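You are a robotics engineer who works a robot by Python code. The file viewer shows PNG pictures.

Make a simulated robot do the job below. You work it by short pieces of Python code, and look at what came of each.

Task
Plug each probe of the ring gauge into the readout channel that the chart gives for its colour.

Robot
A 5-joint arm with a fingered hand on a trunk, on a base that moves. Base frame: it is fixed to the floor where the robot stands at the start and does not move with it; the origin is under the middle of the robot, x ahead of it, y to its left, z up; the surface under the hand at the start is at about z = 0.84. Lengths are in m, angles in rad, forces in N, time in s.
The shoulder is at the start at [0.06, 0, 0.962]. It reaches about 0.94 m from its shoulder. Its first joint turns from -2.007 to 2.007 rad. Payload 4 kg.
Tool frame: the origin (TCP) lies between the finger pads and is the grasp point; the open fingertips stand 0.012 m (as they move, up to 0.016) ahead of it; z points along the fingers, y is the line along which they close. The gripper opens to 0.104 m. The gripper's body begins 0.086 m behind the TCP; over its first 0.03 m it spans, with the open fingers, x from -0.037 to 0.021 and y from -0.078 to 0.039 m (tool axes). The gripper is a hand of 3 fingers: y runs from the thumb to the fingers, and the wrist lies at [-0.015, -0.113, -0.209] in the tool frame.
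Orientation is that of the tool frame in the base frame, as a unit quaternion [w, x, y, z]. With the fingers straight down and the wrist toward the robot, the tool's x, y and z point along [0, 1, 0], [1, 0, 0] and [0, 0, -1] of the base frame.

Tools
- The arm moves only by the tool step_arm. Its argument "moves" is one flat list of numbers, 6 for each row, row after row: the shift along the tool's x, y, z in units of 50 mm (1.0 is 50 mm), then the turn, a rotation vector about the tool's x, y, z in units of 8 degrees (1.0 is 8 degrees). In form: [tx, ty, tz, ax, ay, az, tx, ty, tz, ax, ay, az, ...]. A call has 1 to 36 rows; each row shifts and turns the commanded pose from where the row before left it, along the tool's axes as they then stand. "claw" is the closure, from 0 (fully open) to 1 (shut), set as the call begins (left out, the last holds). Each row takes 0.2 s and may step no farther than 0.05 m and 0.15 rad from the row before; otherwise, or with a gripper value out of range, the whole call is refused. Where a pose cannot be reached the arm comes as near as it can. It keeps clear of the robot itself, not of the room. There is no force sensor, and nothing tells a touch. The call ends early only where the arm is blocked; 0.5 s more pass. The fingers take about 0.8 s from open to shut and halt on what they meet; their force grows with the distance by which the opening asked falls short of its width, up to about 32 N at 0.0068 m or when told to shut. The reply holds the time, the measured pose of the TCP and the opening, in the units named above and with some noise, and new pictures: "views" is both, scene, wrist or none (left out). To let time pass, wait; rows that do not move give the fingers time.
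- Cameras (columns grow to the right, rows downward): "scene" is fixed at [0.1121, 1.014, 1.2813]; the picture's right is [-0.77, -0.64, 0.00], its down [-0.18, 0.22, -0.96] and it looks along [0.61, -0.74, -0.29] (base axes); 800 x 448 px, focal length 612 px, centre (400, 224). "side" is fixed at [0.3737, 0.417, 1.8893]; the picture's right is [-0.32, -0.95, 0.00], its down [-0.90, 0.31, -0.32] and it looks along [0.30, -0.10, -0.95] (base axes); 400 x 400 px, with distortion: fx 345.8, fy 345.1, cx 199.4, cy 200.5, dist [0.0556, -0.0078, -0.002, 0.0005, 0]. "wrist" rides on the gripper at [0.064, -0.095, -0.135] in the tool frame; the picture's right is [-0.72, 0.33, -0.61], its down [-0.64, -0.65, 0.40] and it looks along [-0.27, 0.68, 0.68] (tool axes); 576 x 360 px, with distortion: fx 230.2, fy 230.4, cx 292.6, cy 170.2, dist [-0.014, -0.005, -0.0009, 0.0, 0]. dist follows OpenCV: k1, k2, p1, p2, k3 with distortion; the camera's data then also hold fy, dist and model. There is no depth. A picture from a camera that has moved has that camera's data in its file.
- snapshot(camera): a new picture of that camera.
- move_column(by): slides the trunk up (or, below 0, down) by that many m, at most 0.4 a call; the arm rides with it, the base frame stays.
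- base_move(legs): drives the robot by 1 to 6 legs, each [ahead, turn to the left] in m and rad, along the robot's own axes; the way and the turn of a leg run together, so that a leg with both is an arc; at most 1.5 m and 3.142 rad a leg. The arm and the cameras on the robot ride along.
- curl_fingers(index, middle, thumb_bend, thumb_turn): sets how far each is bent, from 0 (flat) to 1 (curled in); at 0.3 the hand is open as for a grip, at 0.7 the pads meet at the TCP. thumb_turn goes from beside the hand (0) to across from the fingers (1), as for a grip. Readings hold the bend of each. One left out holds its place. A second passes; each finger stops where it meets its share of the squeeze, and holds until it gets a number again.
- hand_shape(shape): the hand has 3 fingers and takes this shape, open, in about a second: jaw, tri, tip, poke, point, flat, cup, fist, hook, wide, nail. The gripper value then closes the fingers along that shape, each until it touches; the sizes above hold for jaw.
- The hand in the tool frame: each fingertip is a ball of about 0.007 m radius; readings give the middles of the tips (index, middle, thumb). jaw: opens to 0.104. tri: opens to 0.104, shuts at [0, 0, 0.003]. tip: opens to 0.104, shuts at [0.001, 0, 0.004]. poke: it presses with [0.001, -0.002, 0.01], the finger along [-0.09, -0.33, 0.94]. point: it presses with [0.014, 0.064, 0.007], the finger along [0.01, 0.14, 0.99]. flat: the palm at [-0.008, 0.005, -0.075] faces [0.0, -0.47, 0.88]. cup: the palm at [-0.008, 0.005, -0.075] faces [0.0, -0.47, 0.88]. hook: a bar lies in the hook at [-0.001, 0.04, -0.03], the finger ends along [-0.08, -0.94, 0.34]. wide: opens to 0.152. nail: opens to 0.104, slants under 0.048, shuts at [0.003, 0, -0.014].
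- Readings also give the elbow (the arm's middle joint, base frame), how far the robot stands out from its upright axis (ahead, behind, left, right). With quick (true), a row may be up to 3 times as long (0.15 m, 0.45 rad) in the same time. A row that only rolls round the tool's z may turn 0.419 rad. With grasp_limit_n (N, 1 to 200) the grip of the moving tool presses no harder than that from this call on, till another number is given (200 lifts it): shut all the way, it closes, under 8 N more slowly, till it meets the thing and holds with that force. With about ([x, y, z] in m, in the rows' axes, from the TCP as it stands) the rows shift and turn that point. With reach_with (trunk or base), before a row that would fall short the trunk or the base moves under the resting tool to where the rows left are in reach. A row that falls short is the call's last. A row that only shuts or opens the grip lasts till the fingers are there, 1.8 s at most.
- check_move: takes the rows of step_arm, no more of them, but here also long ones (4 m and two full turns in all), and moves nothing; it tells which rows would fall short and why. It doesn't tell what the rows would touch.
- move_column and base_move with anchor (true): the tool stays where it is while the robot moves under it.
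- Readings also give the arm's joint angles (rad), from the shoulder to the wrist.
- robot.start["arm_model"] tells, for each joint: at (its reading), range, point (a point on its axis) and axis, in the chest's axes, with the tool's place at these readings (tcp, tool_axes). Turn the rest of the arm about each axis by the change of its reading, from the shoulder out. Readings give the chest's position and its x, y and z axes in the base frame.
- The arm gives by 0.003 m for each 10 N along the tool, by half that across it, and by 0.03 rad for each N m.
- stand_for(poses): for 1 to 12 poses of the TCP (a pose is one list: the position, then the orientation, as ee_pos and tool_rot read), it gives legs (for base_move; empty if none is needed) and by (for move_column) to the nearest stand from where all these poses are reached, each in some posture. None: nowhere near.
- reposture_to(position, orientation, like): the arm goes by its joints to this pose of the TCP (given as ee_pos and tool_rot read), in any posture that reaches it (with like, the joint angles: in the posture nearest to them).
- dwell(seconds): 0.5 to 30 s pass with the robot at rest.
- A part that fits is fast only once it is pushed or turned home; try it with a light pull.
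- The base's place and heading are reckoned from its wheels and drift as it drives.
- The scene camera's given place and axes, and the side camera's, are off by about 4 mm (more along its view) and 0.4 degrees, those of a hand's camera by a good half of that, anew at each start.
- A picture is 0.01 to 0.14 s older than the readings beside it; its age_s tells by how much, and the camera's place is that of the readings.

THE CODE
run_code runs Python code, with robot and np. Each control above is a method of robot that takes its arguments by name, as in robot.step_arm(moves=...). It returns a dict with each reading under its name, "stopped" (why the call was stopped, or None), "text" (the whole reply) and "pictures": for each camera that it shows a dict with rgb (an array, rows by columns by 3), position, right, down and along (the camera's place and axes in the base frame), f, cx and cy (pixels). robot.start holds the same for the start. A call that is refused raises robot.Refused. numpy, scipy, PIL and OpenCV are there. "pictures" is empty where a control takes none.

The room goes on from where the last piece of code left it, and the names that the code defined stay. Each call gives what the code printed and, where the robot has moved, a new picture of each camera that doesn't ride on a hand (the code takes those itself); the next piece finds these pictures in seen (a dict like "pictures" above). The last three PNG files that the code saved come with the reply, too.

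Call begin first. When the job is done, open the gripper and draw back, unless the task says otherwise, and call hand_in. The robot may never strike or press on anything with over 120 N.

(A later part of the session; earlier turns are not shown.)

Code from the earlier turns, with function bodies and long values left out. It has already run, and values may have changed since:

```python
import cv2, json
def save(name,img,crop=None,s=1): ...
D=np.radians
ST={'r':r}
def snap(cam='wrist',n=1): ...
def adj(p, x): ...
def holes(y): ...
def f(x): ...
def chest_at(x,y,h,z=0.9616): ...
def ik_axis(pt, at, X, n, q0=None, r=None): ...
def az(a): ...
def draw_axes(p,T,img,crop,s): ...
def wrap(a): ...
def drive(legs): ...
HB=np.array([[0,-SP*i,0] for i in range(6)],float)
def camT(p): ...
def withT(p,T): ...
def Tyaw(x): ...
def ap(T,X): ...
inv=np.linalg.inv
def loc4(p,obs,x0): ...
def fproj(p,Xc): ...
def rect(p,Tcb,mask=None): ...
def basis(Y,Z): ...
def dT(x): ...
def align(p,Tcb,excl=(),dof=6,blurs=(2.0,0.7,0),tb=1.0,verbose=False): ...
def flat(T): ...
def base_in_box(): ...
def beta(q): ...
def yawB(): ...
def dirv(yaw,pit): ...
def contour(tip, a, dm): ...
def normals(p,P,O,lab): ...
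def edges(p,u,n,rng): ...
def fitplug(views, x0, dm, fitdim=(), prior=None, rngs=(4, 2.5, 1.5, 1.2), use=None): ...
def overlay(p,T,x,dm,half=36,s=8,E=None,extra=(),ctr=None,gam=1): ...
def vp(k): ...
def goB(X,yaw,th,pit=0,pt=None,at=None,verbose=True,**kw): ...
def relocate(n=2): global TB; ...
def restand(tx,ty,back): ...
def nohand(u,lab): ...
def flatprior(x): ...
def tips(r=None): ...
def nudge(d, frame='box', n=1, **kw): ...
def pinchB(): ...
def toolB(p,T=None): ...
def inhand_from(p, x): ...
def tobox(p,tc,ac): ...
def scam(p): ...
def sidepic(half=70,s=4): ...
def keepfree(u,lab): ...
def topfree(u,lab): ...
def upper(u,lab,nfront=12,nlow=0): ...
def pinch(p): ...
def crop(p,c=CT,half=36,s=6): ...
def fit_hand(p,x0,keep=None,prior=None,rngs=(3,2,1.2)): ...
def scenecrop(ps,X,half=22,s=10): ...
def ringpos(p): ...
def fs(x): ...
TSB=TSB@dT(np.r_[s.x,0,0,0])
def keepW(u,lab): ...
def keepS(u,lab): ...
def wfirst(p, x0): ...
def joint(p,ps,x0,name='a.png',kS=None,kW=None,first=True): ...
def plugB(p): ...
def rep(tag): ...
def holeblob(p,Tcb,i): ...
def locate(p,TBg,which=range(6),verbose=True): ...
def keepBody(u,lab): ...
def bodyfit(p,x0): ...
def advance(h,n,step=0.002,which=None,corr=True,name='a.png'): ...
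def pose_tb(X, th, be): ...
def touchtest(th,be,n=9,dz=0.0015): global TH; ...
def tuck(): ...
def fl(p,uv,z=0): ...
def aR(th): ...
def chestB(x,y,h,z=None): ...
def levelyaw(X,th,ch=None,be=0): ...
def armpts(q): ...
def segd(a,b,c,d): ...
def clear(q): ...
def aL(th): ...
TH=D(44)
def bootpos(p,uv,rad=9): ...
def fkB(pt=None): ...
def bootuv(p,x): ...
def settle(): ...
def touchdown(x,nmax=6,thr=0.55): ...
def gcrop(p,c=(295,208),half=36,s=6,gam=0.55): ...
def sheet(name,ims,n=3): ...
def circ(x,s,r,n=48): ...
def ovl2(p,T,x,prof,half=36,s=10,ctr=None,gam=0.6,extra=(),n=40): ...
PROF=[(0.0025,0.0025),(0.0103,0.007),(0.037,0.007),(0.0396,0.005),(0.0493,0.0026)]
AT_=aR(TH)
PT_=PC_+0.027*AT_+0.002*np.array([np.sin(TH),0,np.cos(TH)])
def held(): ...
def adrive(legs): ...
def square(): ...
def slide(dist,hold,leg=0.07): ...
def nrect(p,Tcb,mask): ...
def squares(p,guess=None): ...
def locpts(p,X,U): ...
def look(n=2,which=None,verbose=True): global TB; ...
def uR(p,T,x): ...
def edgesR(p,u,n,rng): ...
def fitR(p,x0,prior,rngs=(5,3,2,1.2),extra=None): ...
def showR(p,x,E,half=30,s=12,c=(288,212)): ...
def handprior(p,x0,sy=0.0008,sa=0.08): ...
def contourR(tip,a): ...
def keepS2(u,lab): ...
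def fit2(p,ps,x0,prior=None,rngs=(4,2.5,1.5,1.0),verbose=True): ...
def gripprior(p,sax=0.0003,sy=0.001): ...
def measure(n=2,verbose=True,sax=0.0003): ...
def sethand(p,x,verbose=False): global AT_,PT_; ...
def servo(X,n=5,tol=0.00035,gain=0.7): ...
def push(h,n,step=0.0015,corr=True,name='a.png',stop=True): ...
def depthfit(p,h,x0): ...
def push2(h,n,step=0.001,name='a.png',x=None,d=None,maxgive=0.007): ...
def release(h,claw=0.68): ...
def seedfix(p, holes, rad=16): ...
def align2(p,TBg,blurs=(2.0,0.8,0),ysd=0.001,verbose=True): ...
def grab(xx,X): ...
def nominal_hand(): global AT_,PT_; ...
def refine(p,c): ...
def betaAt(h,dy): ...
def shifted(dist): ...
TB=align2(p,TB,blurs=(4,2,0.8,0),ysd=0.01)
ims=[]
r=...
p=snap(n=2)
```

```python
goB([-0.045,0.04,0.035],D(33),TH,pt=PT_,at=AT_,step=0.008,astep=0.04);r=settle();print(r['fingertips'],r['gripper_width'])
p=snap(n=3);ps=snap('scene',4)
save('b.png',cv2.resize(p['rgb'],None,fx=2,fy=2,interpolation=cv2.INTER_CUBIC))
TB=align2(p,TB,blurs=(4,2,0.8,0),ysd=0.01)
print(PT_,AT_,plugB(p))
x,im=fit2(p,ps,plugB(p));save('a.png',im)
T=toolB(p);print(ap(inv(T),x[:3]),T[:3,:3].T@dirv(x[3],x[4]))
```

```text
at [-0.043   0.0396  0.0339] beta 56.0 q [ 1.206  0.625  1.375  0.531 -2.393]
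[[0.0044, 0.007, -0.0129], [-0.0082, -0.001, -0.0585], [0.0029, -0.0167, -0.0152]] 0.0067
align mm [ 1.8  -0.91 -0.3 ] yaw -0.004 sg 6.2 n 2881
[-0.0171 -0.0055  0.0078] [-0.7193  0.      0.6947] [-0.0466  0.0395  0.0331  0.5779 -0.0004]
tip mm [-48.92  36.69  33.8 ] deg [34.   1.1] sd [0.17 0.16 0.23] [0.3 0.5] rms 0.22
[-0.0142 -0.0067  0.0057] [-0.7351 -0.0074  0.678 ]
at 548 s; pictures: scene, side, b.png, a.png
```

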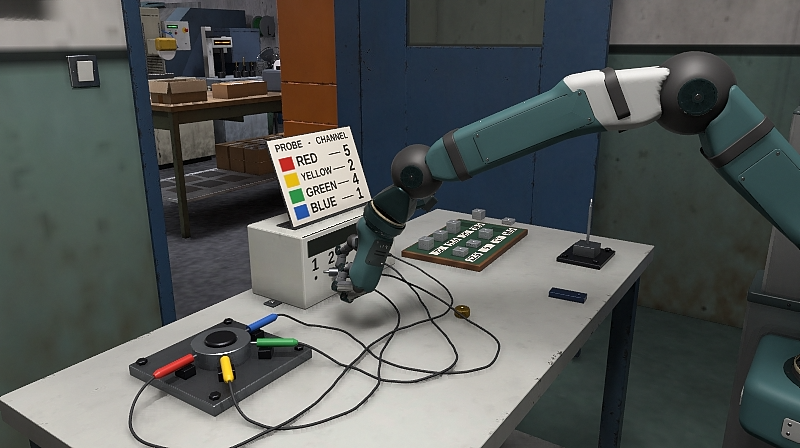

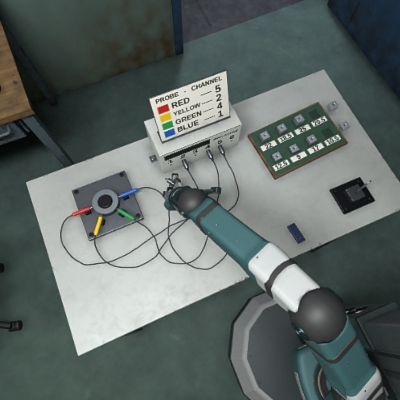

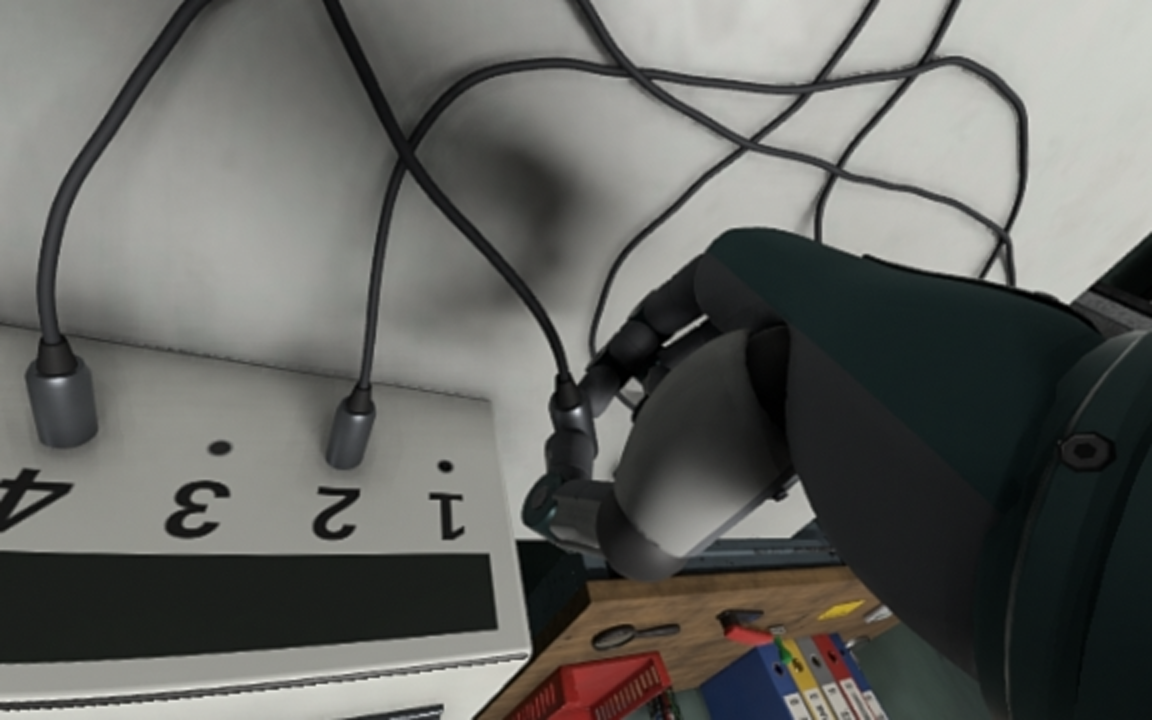

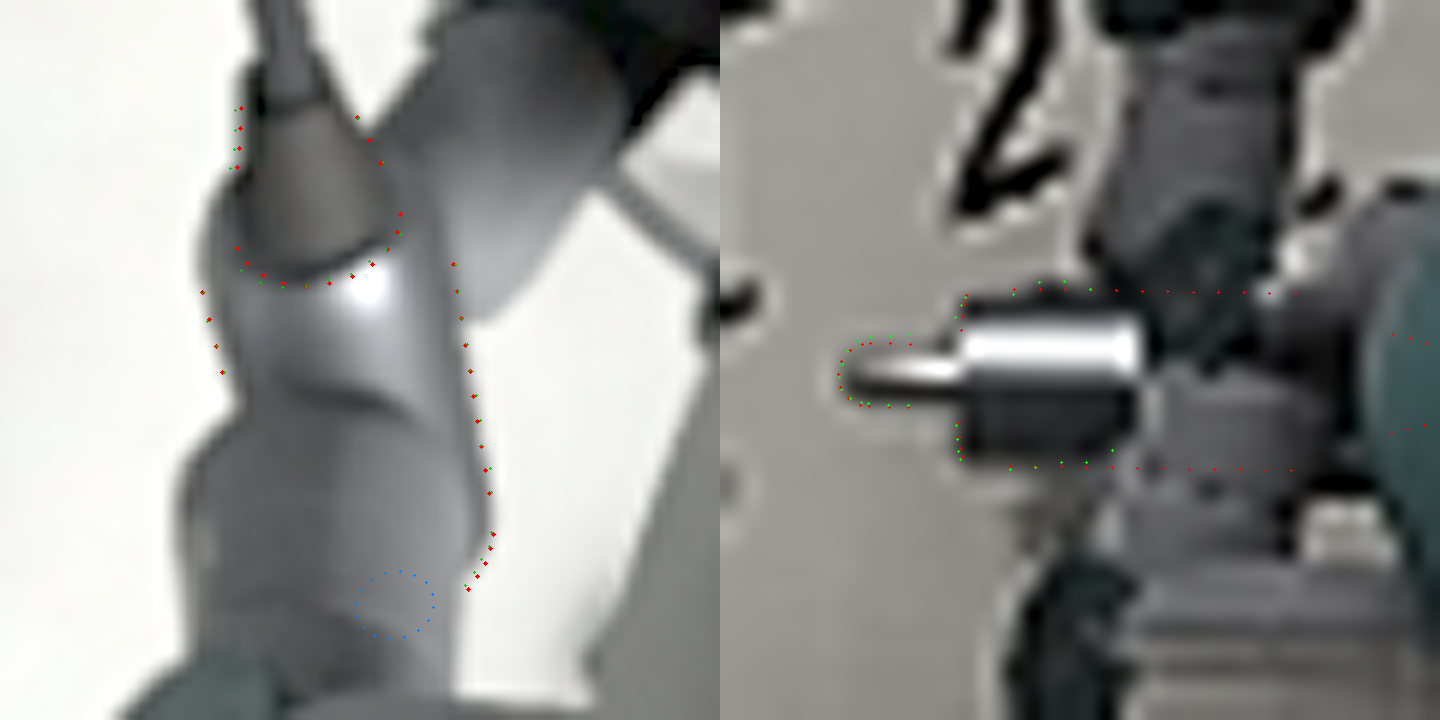

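```python
sethand(p,x,True);GP_=PT_-0.026*AT_;GA_=AT_.copy()
h=0
goB(HB[h]+[-0.03,0.02,0.012],0,TH,pt=PT_,at=AT_,step=0.008,astep=0.04);settle();look(1)
goB(HB[h]+[-0.014,0,0],0,TH,pt=PT_,at=AT_,step=0.006,astep=0.04)
p,x,im=servo(HB[h]+[-0.005,0,0],n=7);save('a.png',im);print(ST['r']['fingertips'])
save('b.png',cv2.resize(p['rgb'],None,fx=2,fy=2,interpolation=cv2.INTER_CUBIC))
ps=snap('scene',2);print(ringpos(ps)[0]);save('c.png',cv2.resize(ps['rgb'][230:420,280:550],None,fx=4,fy=4,interpolation=cv2.INTER_CUBIC))
```

```text
in hand [-0.0142 -0.0067  0.0057] [-0.7351 -0.0074  0.678 ]
at [-0.0292  0.0201  0.01  ] beta 33.7 q [ 1.22   0.752  1.185  0.602 -1.7  ]
align mm [0.02 0.83 0.62] yaw 0.0002 sg 6.2 n 1445
at [-0.0128  0.0002  0.0015] beta 35.0 q [ 1.251  0.796  1.133  0.614 -1.74 ]
tip mm [-11.89  -0.63   0.6 ] deg [0.8 1.9] sd [0.3  0.3  0.33] [0.5 0.6] rms 0.09
tip mm [-7.58 -0.37  1.78] deg [ 1.8 -0.9] sd [0.29 0.33 0.41] [0.5 0.6] rms 0.12
tip mm [-4.5   0.31 -0.41] deg [0.  0.2] sd [0.29 0.34 0.39] [0.6 0.6] rms 0.12
tip mm [-3.26  0.44 -2.57] deg [ 0.8 -2.6] sd [0.31 0.33 0.36] [0.6 0.5] rms 0.12
tip mm [-6.61  0.08  0.17] deg [ 0.2 -0.2] sd [0.32 0.32 0.33] [0.5 0.5] rms 0.11
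tip mm [-6.81  0.57  2.19] deg [-0.   1.3] sd [0.31 0.32 0.33] [0.5 0.5] rms 0.11
tip mm [-5.1  -1.41 -0.15] deg [-2.1  1.4] sd [0.31 0.32 0.33] [0.5 0.6] rms 0.11
[[0.004, 0.0064, -0.0135], [-0.0082, -0.001, -0.0585], [0.0035, -0.0164, -0.014]]
[-0.2268 -0.103  -0.0437]
at 561 s; pictures: scene, side, a.png, b.png, c.png
```

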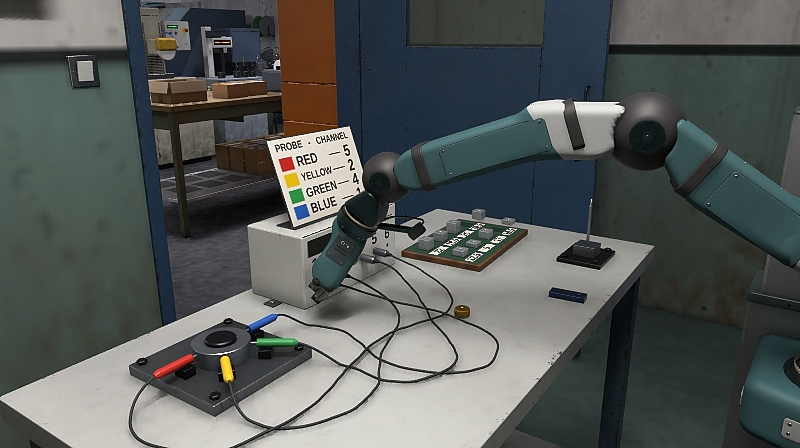

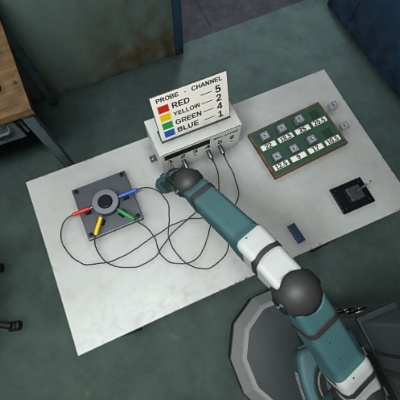

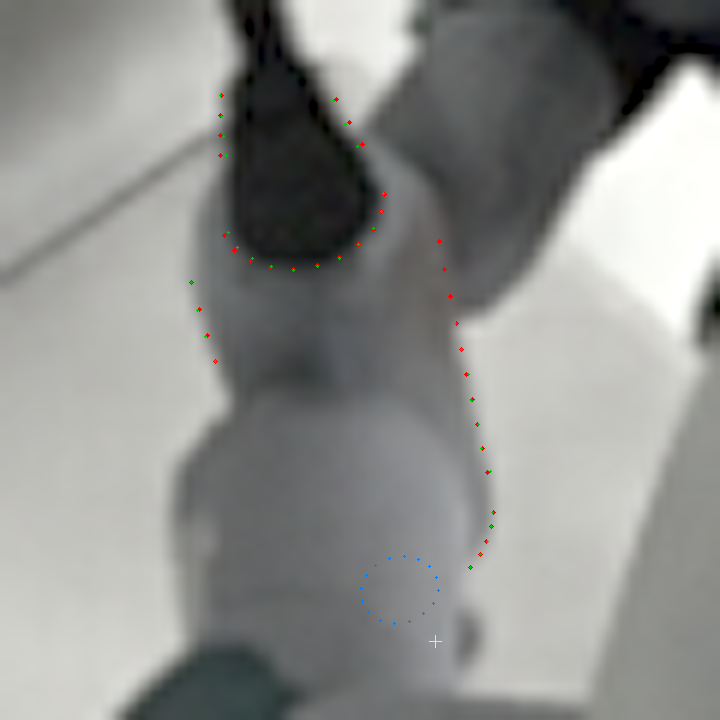

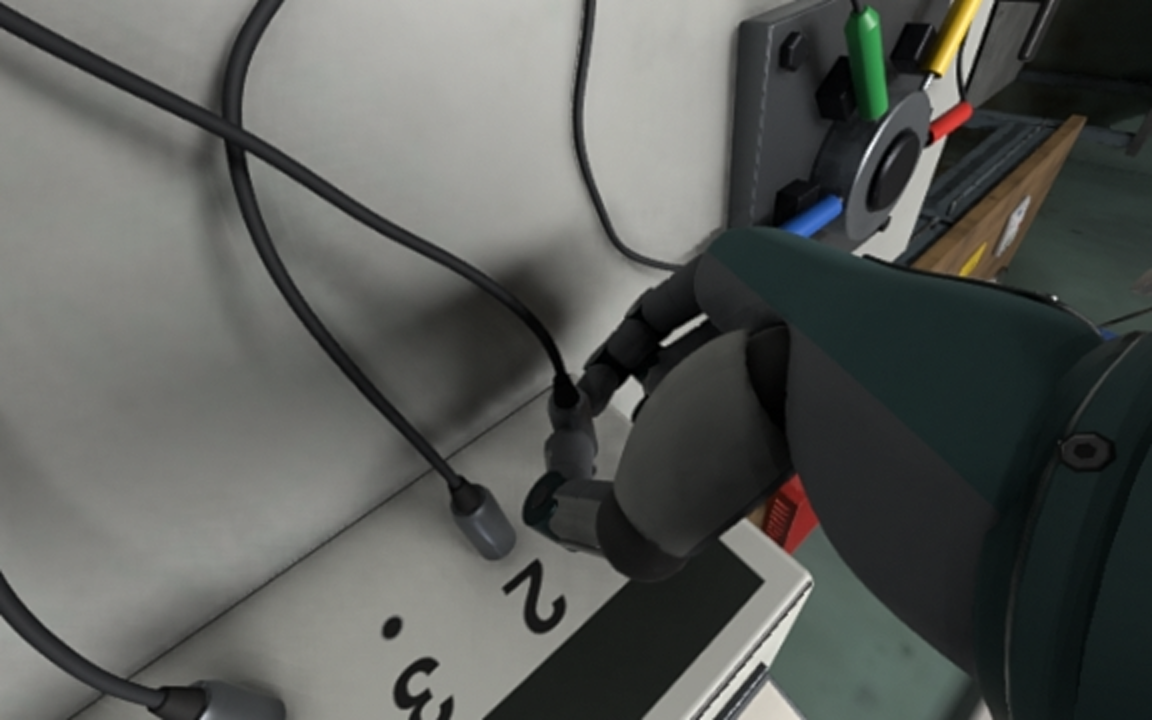

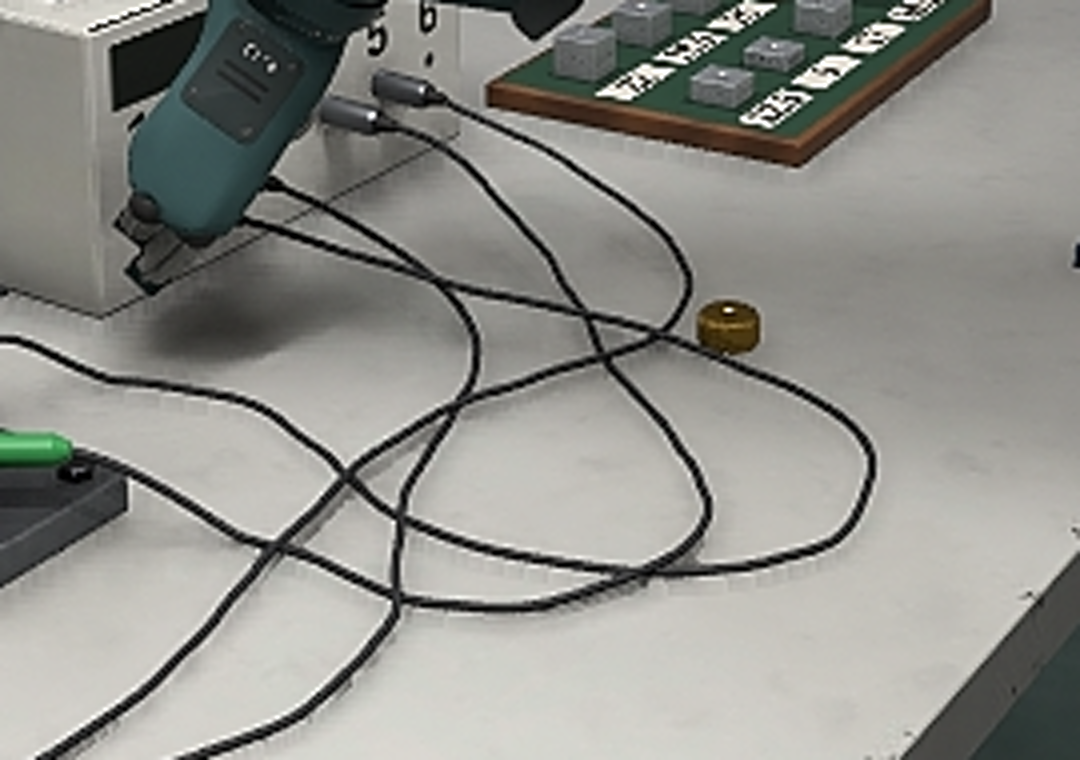

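```python
def servo2(X,n=6,tol=0.0004,gain=0.55):
    for i in range(n):
        settle();p,x,im=measure();sethand(p,x);d=np.array(X)-x[:3]
        if np.abs(d[1:]).max()<tol and abs(d[0])<0.0016: return p,x,im
        if i==n-1: return p,x,im
        d[0]=0.5*d[0]
        nudge(d*gain,pt=PT_,at=AT_)
p,x,im=servo2(HB[h]+[-0.0045,0,0],n=7);save('a.png',im)
```

```text
tip mm [-5.12 -1.25 -0.45] deg [-2.1  1.4] sd [0.31 0.3  0.32] [0.5 0.6] rms 0.1
tip mm [-3.74  0.2  -1.12] deg [-1.9  1.3] sd [0.31 0.31 0.33] [0.5 0.6] rms 0.1
tip mm [-4.88  0.41  0.3 ] deg [-1.9  1.1] sd [0.31 0.31 0.33] [0.5 0.6] rms 0.09
tip mm [-4.15 -0.47  0.18] deg [-2.2  1.4] sd [0.31 0.3  0.32] [0.5 0.6] rms 0.1
tip mm [-4.14 -0.11  0.62] deg [-1.7  1.5] sd [0.32 0.33 0.34] [0.5 0.6] rms 0.13
tip mm [-5.01  0.78  0.49] deg [-1.6  1.3] sd [0.32 0.32 0.34] [0.5 0.6] rms 0.12
tip mm [-1.14 -0.21 -0.74] deg [-1.6  1.3] sd [0.32 0.32 0.34] [0.5 0.6] rms 0.11
at 568 s; pictures: scene, side, a.png
```

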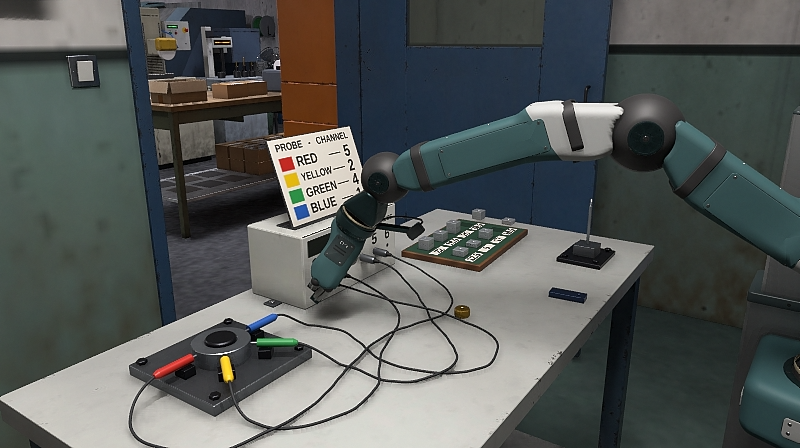

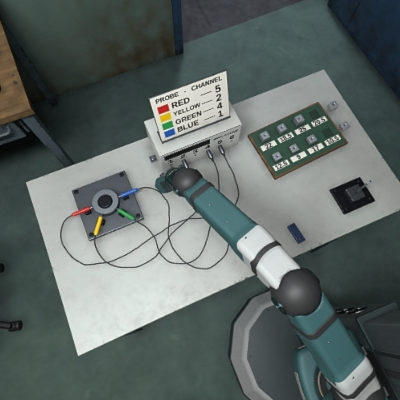

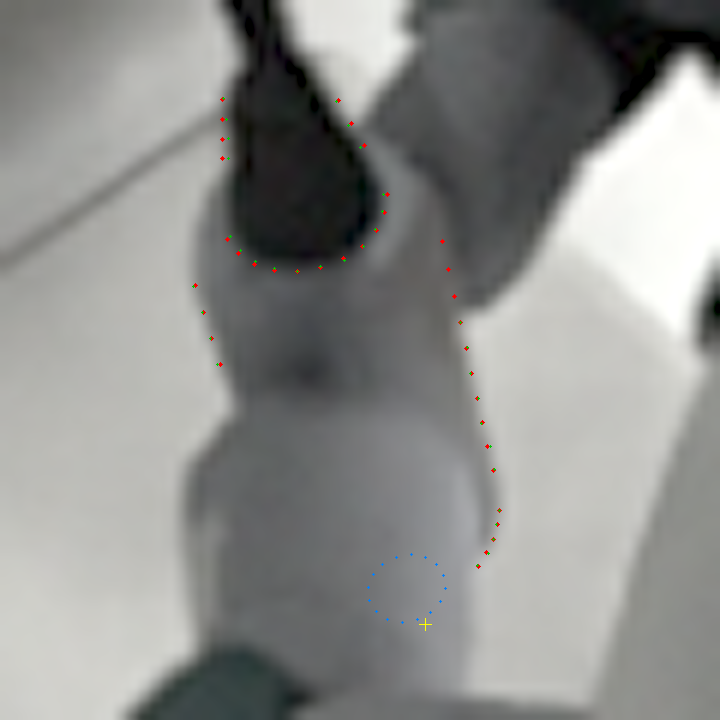

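```python
p,x=push(h,4,step=0.0012)
```

```text
hand [-3.3 -0.   0.8] seen [-3.3 -0.   0.9] [-1.6  1.4] dev 0.1 boot [282.2 196.2] [0.004, 0.0064, -0.0135] [0.0036, -0.0158, -0.0152]
hand [-4.2 -0.4  0.8] seen [-4.2 -0.3  0.8] [-1.6  1.3] dev 0.1 boot [282.2 196.2] [0.004, 0.0064, -0.0135] [0.0036, -0.0158, -0.0152]
hand [-1.8  0.2 -0. ] seen [-1.8  0.1  0.1] [-1.8  1.4] dev 0.2 boot [282.2 196.2] [0.004, 0.0064, -0.0135] [0.0036, -0.0158, -0.0152]
hand [-0.6 -0.2  0. ] seen [-0.6 -0.4  0.8] [-2.   3.2] dev 1.9 boot [281.8 196.2] [0.004, 0.0064, -0.0135] [0.0036, -0.0158, -0.0152]
at 572 s; pictures: scene, side, a.png
```

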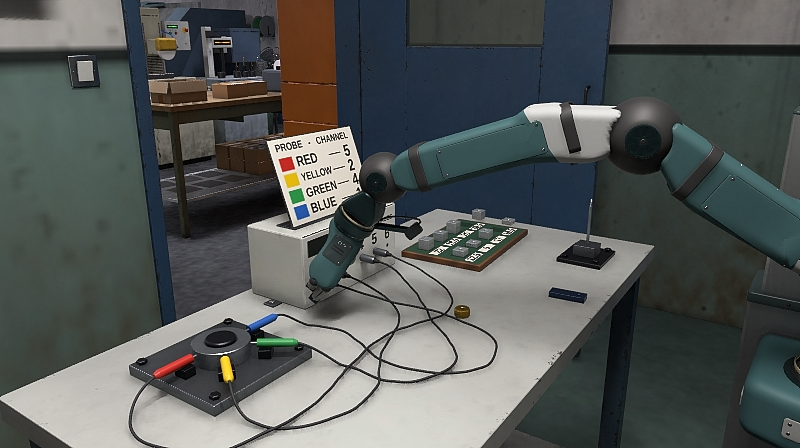

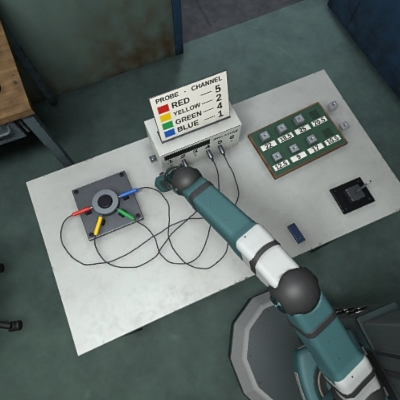

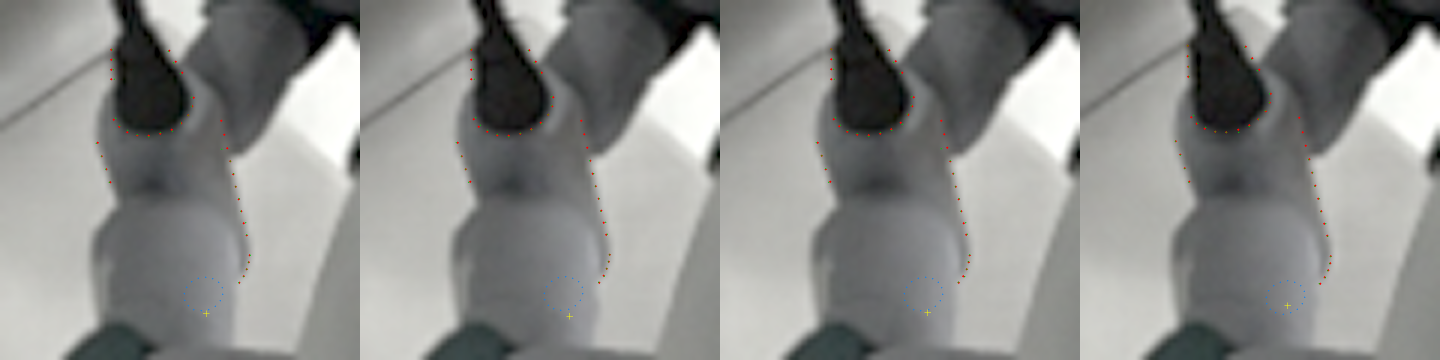

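```python
p,x=push2(h,3,x=x,d=np.array([0.0012,0.0,0.0004]),maxgive=0.003)
```

```text
hand [-0.5 -0.2  0. ] fk [-1.3  0.3  0.1] depth [0.7 0.  0. ] [-2.   3.4] boot [281.7 195.9] [0.004, 0.0064, -0.0135] [0.0036, -0.0158, -0.0152]
hand [0.3 0.1 0. ] fk [1.6 0.7 2.5] depth [1.3 0.  0. ] [-2.6  3.1] boot [281.9 195.4] [0.004, 0.0064, -0.0135] [0.0036, -0.0158, -0.0152]
hand [2.1 0.5 0.4] fk [0.6 1.8 1.3] depth [ 2.  -0.1 -0. ] [-3.4  1.1] boot [282.8 195.4] [0.004, 0.0064, -0.0135] [0.0036, -0.0158, -0.0152]
hand [2.3 0.6 0.4] fk [2.9 1.6 3. ] depth [ 3.4 -0.  -0. ] [-4.5  4.1] boot [282.  193.8] [0.0031, 0.0077, -0.013] [0.0034, -0.0149, -0.013]
at 575 s; pictures: scene, side, a.png
```

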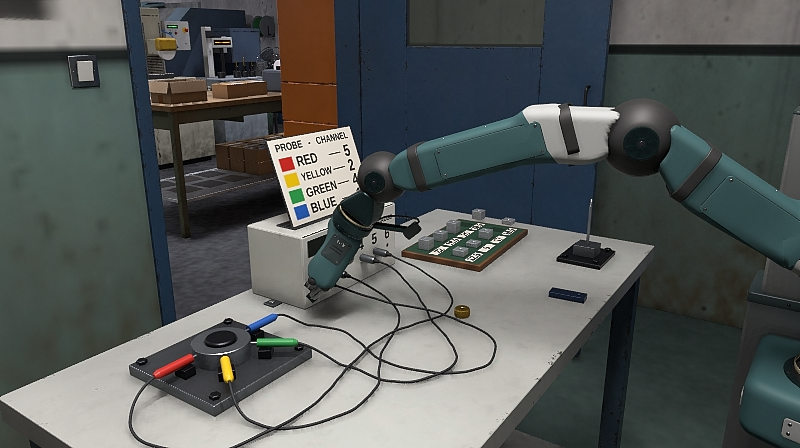

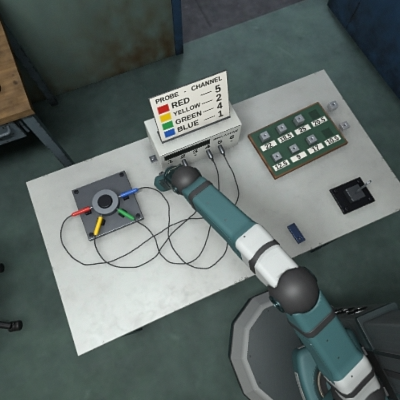

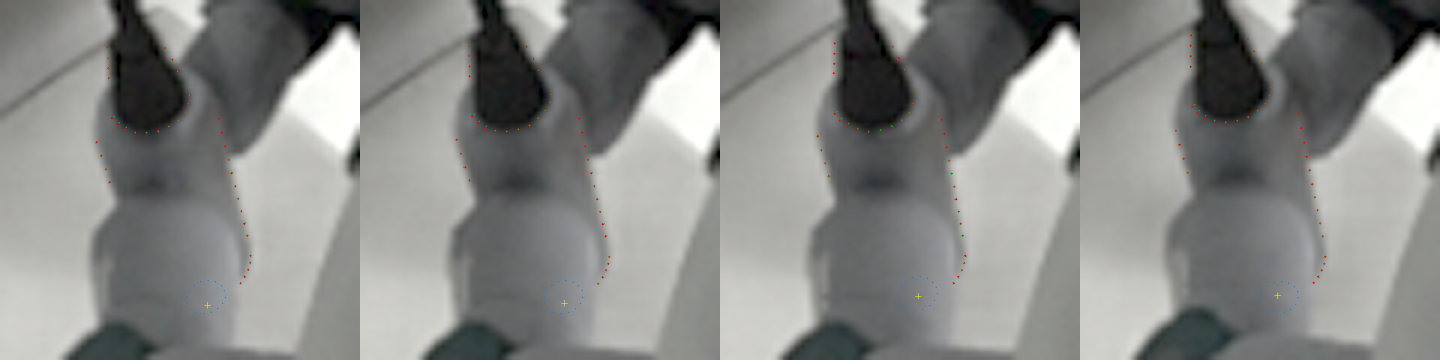

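```python
p,x=push2(h,3,x=x,d=np.array([0.0008,-0.0006,0.0004]),maxgive=0.003)
```

```text
hand [2.3 0.6 0.4] fk [2.9 1.6 3. ] depth [ 3.3 -0.  -0. ] [-4.5  4. ] boot [282.  193.7] [0.0031, 0.0077, -0.013] [0.0034, -0.0149, -0.013]
hand [2.3 0.5 0.7] fk [2.6 1.7 2.7] depth [ 3.1 -0.  -0. ] [-4.1  2.8] boot [282.2 194.3] [0.0031, 0.0077, -0.013] [0.0036, -0.015, -0.0133]
hand [1.9 0.4 1.6] fk [3.  2.2 3.4] depth [3.8 0.1 0.1] [-4.4  2.9] boot [281.9 194.3] [0.0031, 0.0077, -0.013] [0.0032, -0.0152, -0.014]
hand [4.2 0.2 1.4] fk [4.3 0.1 3. ] depth [ 5. -0. -0.] [-3.3  1.3] boot [282.3 194.8] [0.0031, 0.0077, -0.013] [0.0032, -0.0152, -0.014]
at 578 s; pictures: scene, side, a.png
```

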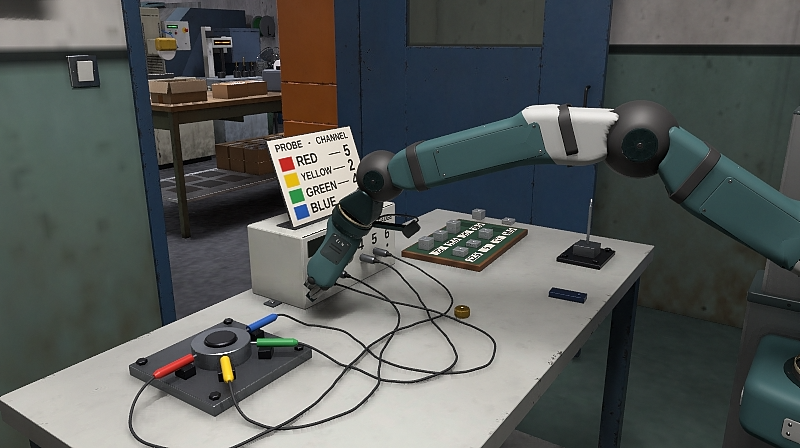

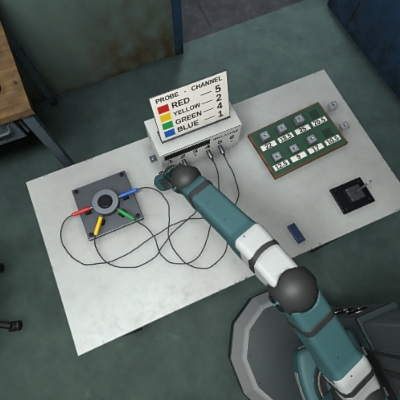

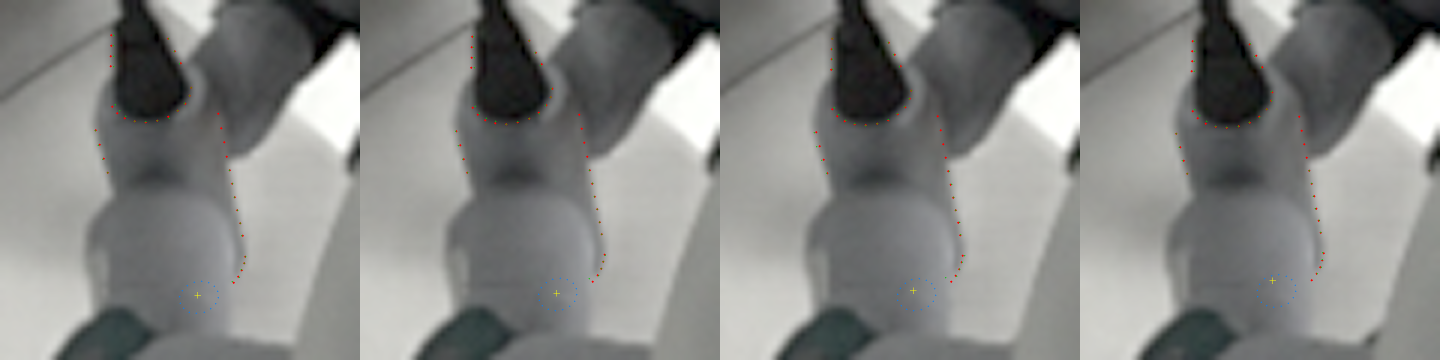

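```python
p,x=push2(h,3,x=x,d=np.array([0.0011,-0.0004,0.0]),maxgive=0.004)
p,x=push2(h,2,x=x,step=0.0011,maxgive=0.004)
```

```text
hand [4.2 0.2 1.4] fk [4.3 0.1 3. ] depth [ 5. -0. -0.] [-3.3  1.4] boot [282.3 194.7] [0.0031, 0.0077, -0.013] [0.0032, -0.0152, -0.014]
hand [ 4.4 -0.2  1.8] fk [4.2 0.3 3.2] depth [ 6.2 -0.  -0. ] [-3.1  1. ] boot [282.8 195.3] [0.0031, 0.0077, -0.013] [0.0032, -0.0152, -0.014]
hand [ 3.5 -0.1  3.3] fk [3.3 2.9 3.7] depth [3.5 0.2 0.1] [-2.7 -2.5] boot [282.7 194.9] [0.0031, 0.0077, -0.013] [0.0032, -0.0152, -0.014]
hand [ 3.8 -0.5  3.1] fk [5.1 2.  4.4] depth [5.4 0.2 0.1] [-2.5 -0.4] boot [282.3 195.2] [0.0024, 0.0098, -0.0127] [0.0026, -0.0144, -0.0135]
hand [ 3.9 -0.5  3.1] fk [5.3 2.  4.4] depth [4.  0.1 0.1] [-2.  -1.9] boot [282.3 195.2] [0.0024, 0.0098, -0.0127] [0.0026, -0.0144, -0.0135]
hand [ 5.8 -0.7  2.4] fk [5.8 1.  3.6] depth [7.8 0.  0. ] [-2.4  1.1] boot [282.3 195.2] [0.0024, 0.0098, -0.0127] [0.0028, -0.0152, -0.0136]
hand [10.1 -2.1  1. ] fk [10.8 -0.5  3.1] depth [11.8  0.   0. ] [1.3 5.8] boot [279.  195.3] [0.0037, 0.0082, -0.0124] [0.0019, -0.0136, -0.0144]
at 583 s; pictures: scene, side, a.png
```

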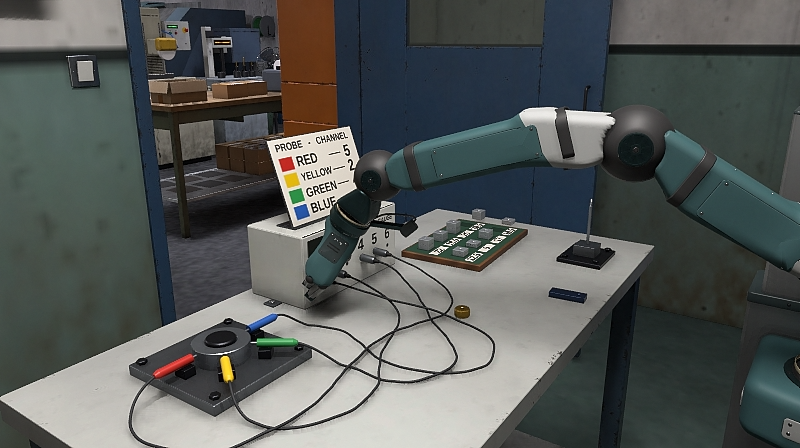

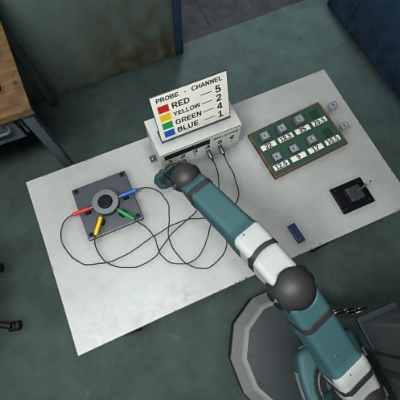

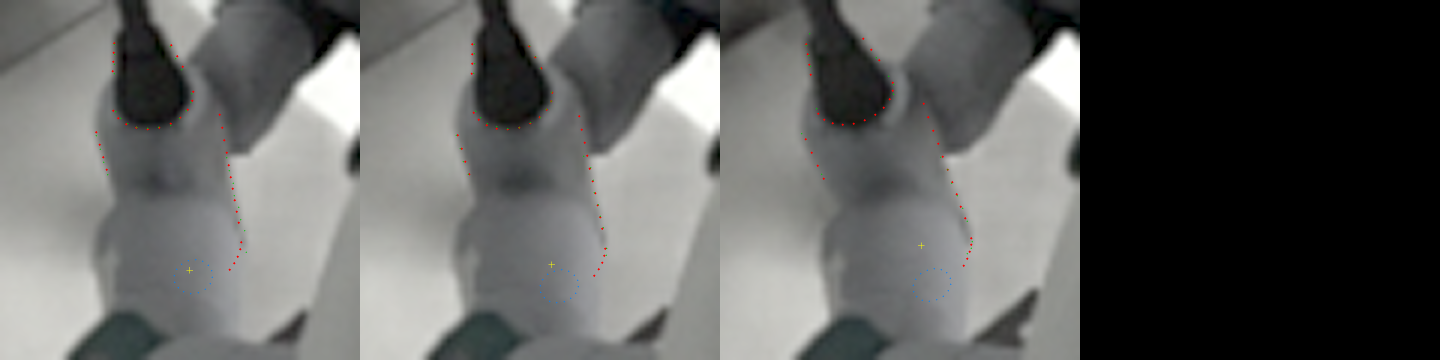

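```python
p,x=push2(h,2,x=x,d=np.array([0.0006,0.0003,0.0007]),maxgive=0.004)
p,x=push2(h,2,x=x,step=0.001,maxgive=0.004)
```

```text
hand [10.2 -2.1  1. ] fk [10.9 -0.6  3. ] depth [11.6  0.   0. ] [2.  4.6] boot [279.  195.3] [0.0037, 0.0082, -0.0124] [0.0019, -0.0136, -0.0144]
hand [10.2 -2.1  1.2] fk [10.9 -0.3  3.5] depth [11.5  0.   0. ] [2.  3.7] boot [279.2 195.3] [0.0037, 0.0082, -0.0124] [0.0019, -0.0136, -0.0144]
hand [10.2 -2.1  1.3] fk [10.8 -0.3  2.7] depth [11.  0.  0.] [2.1 3. ] boot [279.3 195.4] [0.0037, 0.0082, -0.0124] [0.0019, -0.0136, -0.0144]
hand [10.3 -2.1  1.3] fk [10.8 -0.3  2.7] depth [11.9  0.   0. ] [1.7 3.9] boot [279.3 195.5] [0.0037, 0.0082, -0.0124] [0.0019, -0.0136, -0.0144]
hand [11.4 -1.7  1.6] fk [11.8 -0.8  4. ] depth [12.7 -0.  -0. ] [1.  2.8] boot [279.7 195.1] [0.0037, 0.0082, -0.0124] [0.0019, -0.0136, -0.0144]
hand [12.1 -1.3  3.1] fk [11.9  0.4  4.6] depth [12.3  0.   0. ] [1.2 1.4] boot [278.1 194.3] [0.0047, 0.0074, -0.0127] [0.0019, -0.0136, -0.0144]
at 586 s; pictures: scene, side, a.png
```

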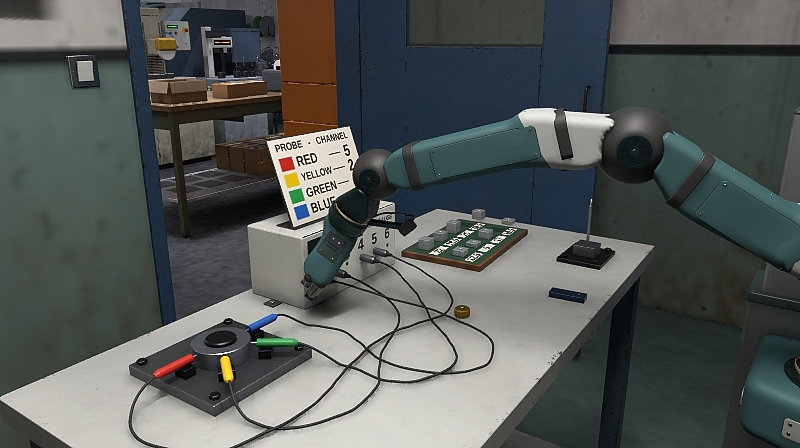

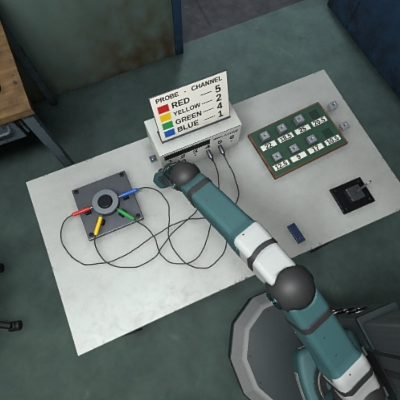

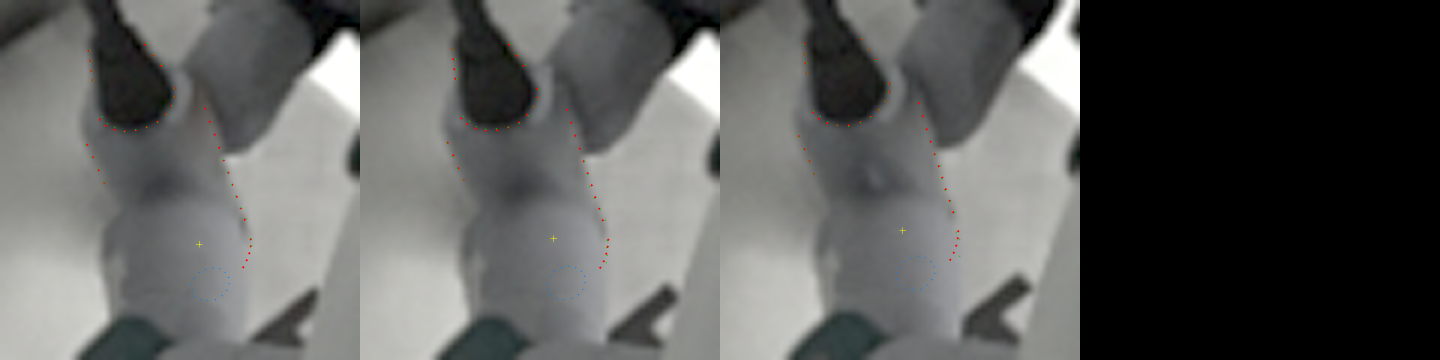

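```python
p,x=push2(h,2,x=x,d=np.array([0.001,0,-0.0002]),maxgive=0.003)
```

```text
hand [12.2 -1.3  3.1] fk [12.   0.4  4.5] depth [10.1 -0.  -0. ] [ 2.  -0.8] boot [278.1 194.2] [0.0047, 0.0074, -0.0127] [0.0019, -0.0136, -0.0144]
hand [12.5 -1.3  3.2] fk [12.5  0.6  5. ] depth [13.1  0.   0. ] [1.  2.1] boot [277.7 193.8] [0.0047, 0.0074, -0.0127] [0.0034, -0.0133, -0.0143]
hand [12.2 -0.9  3.9] fk [11.9  1.   3.5] depth [10.9  0.2  0.1] [1.5 0.3] boot [277.1 193.3] [0.0047, 0.0074, -0.0127] [0.0034, -0.0133, -0.0143]
at 588 s; pictures: scene, side, a.png
```

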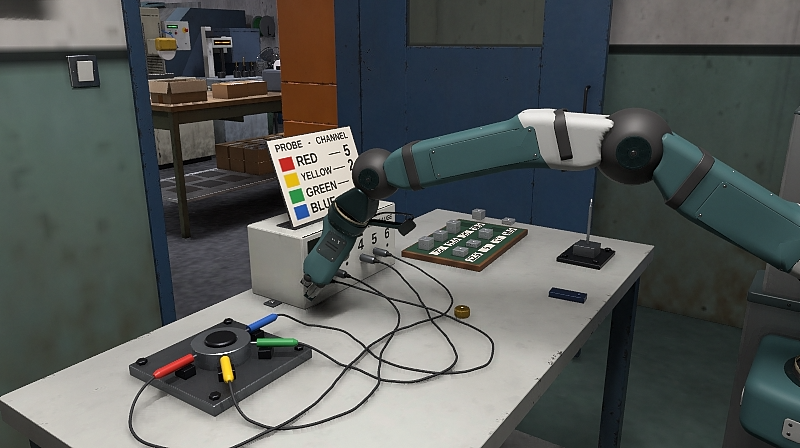

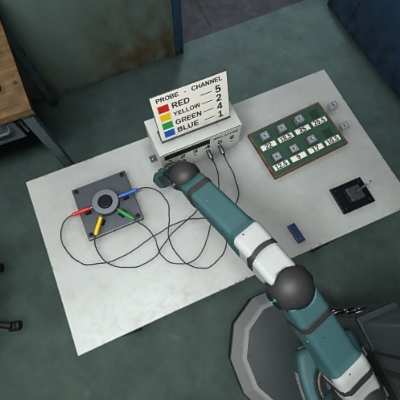

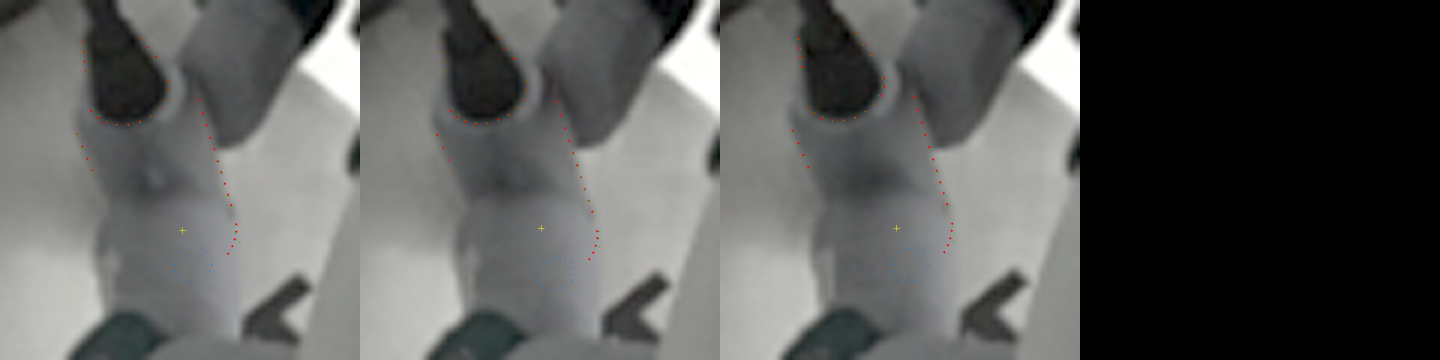

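```python
p,x=push2(h,3,x=x,d=np.array([-0.0012,0,-0.0003]))
p,x=push2(h,3,x=x,step=-0.0011)
```

```text
hand [12.3 -1.   3.8] fk [12.   0.9  3.4] depth [10.7  0.1  0.1] [1.5 0.1] boot [277.1 193.2] [0.0047, 0.0074, -0.0127] [0.0034, -0.0133, -0.0143]
hand [12.6 -1.1  3.9] fk [12.4  1.1  4. ] depth [10.6  0.1  0.1] [1.8 0.5] boot [276.6 192.5] [0.0047, 0.0074, -0.0127] [0.0034, -0.0133, -0.0143]
hand [12.5 -1.2  3.8] fk [12.   0.8  3.5] depth [11.2  0.2  0.1] [1.9 1.6] boot [276.4 192.7] [0.0047, 0.0074, -0.0127] [0.0034, -0.0133, -0.0143]
hand [12.3 -1.3  3.5] fk [12.8  0.1  3.4] depth [8.6 0.1 0. ] [ 3.  -0.4] boot [276.1 192.8] [0.0047, 0.0074, -0.0127] [0.0034, -0.0133, -0.0143]
hand [12.3 -1.3  3.5] fk [12.8  0.1  3.4] depth [9.6 0.1 0. ] [2.6 0.6] boot [276.1 192.8] [0.0047, 0.0074, -0.0127] [0.0034, -0.0133, -0.0143]
hand [12.4 -1.3  3.5] fk [12.7  0.1  3.2] depth [10.1  0.1  0. ] [2.4 1. ] boot [276.1 192.8] [0.0047, 0.0074, -0.0127] [0.0034, -0.0133, -0.0143]
hand [12.2 -1.4  3.2] fk [12.2 -0.2  3. ] depth [10.2  0.1  0. ] [2.7 1.9] boot [275.9 193. ] [0.0047, 0.0074, -0.0127] [0.0034, -0.0133, -0.0143]
hand [12.4 -1.6  2.2] fk [12.5 -1.7  1.4] depth [11.4  0.   0. ] [3.1 3.9] boot [275.4 193.5] [0.0052, 0.008, -0.0124] [0.0016, -0.0148, -0.0141]
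at 594 s; pictures: scene, side, a.png
```

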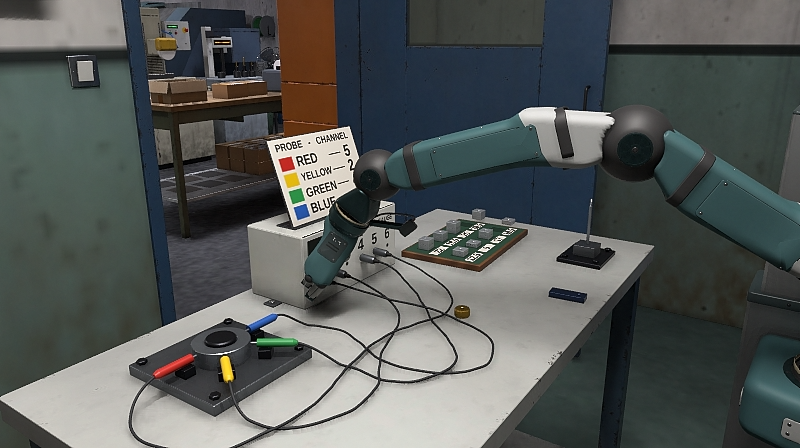

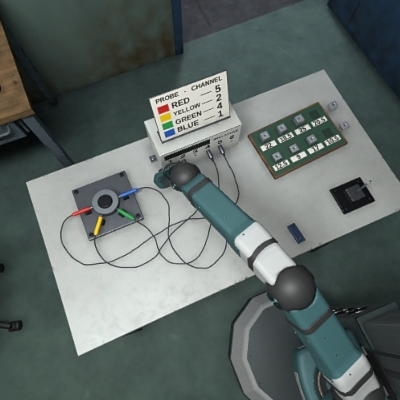

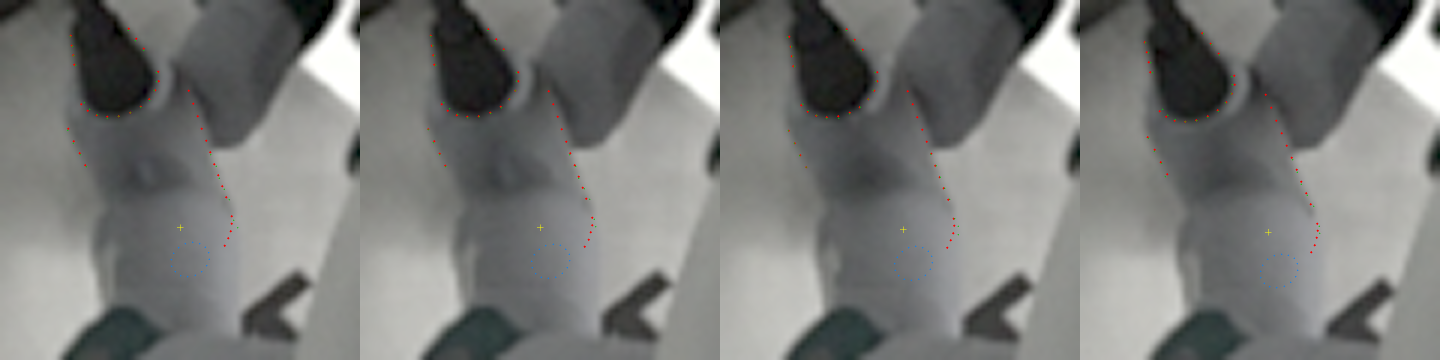

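```python
im=release(h,claw=0.70)
nudge([-0.03,-0.0,0.05],n=4,pt=PT_,at=AT_);settle()
p=snap(n=2);ps=snap('scene',4)
save('a.png',np.hstack([ovl2(ps,TSB,np.r_[HB[k]+[0.0103,0,0],0,0],PROF[1:],half=24,s=15,n=16) for k in (0,1)]))
save('b.png',cv2.resize(p['rgb'],None,fx=2,fy=2,interpolation=cv2.INTER_CUBIC));save('c.png',im)
print(ringpos(ps))
```

```text
[[0.0029, 0.0228, -0.0137], [-0.0098, -0.0034, -0.0478], [0.002, -0.0243, -0.014]]
off -0.0029244764908970596 [-0.      0.5463  0.8376]
(array([-0.2269, -0.1024, -0.0437]), (np.float64(461.9872611464968), np.float64(311.6369426751592)), 157)
at 601 s; pictures: scene, side, a.png, b.png, c.png
```

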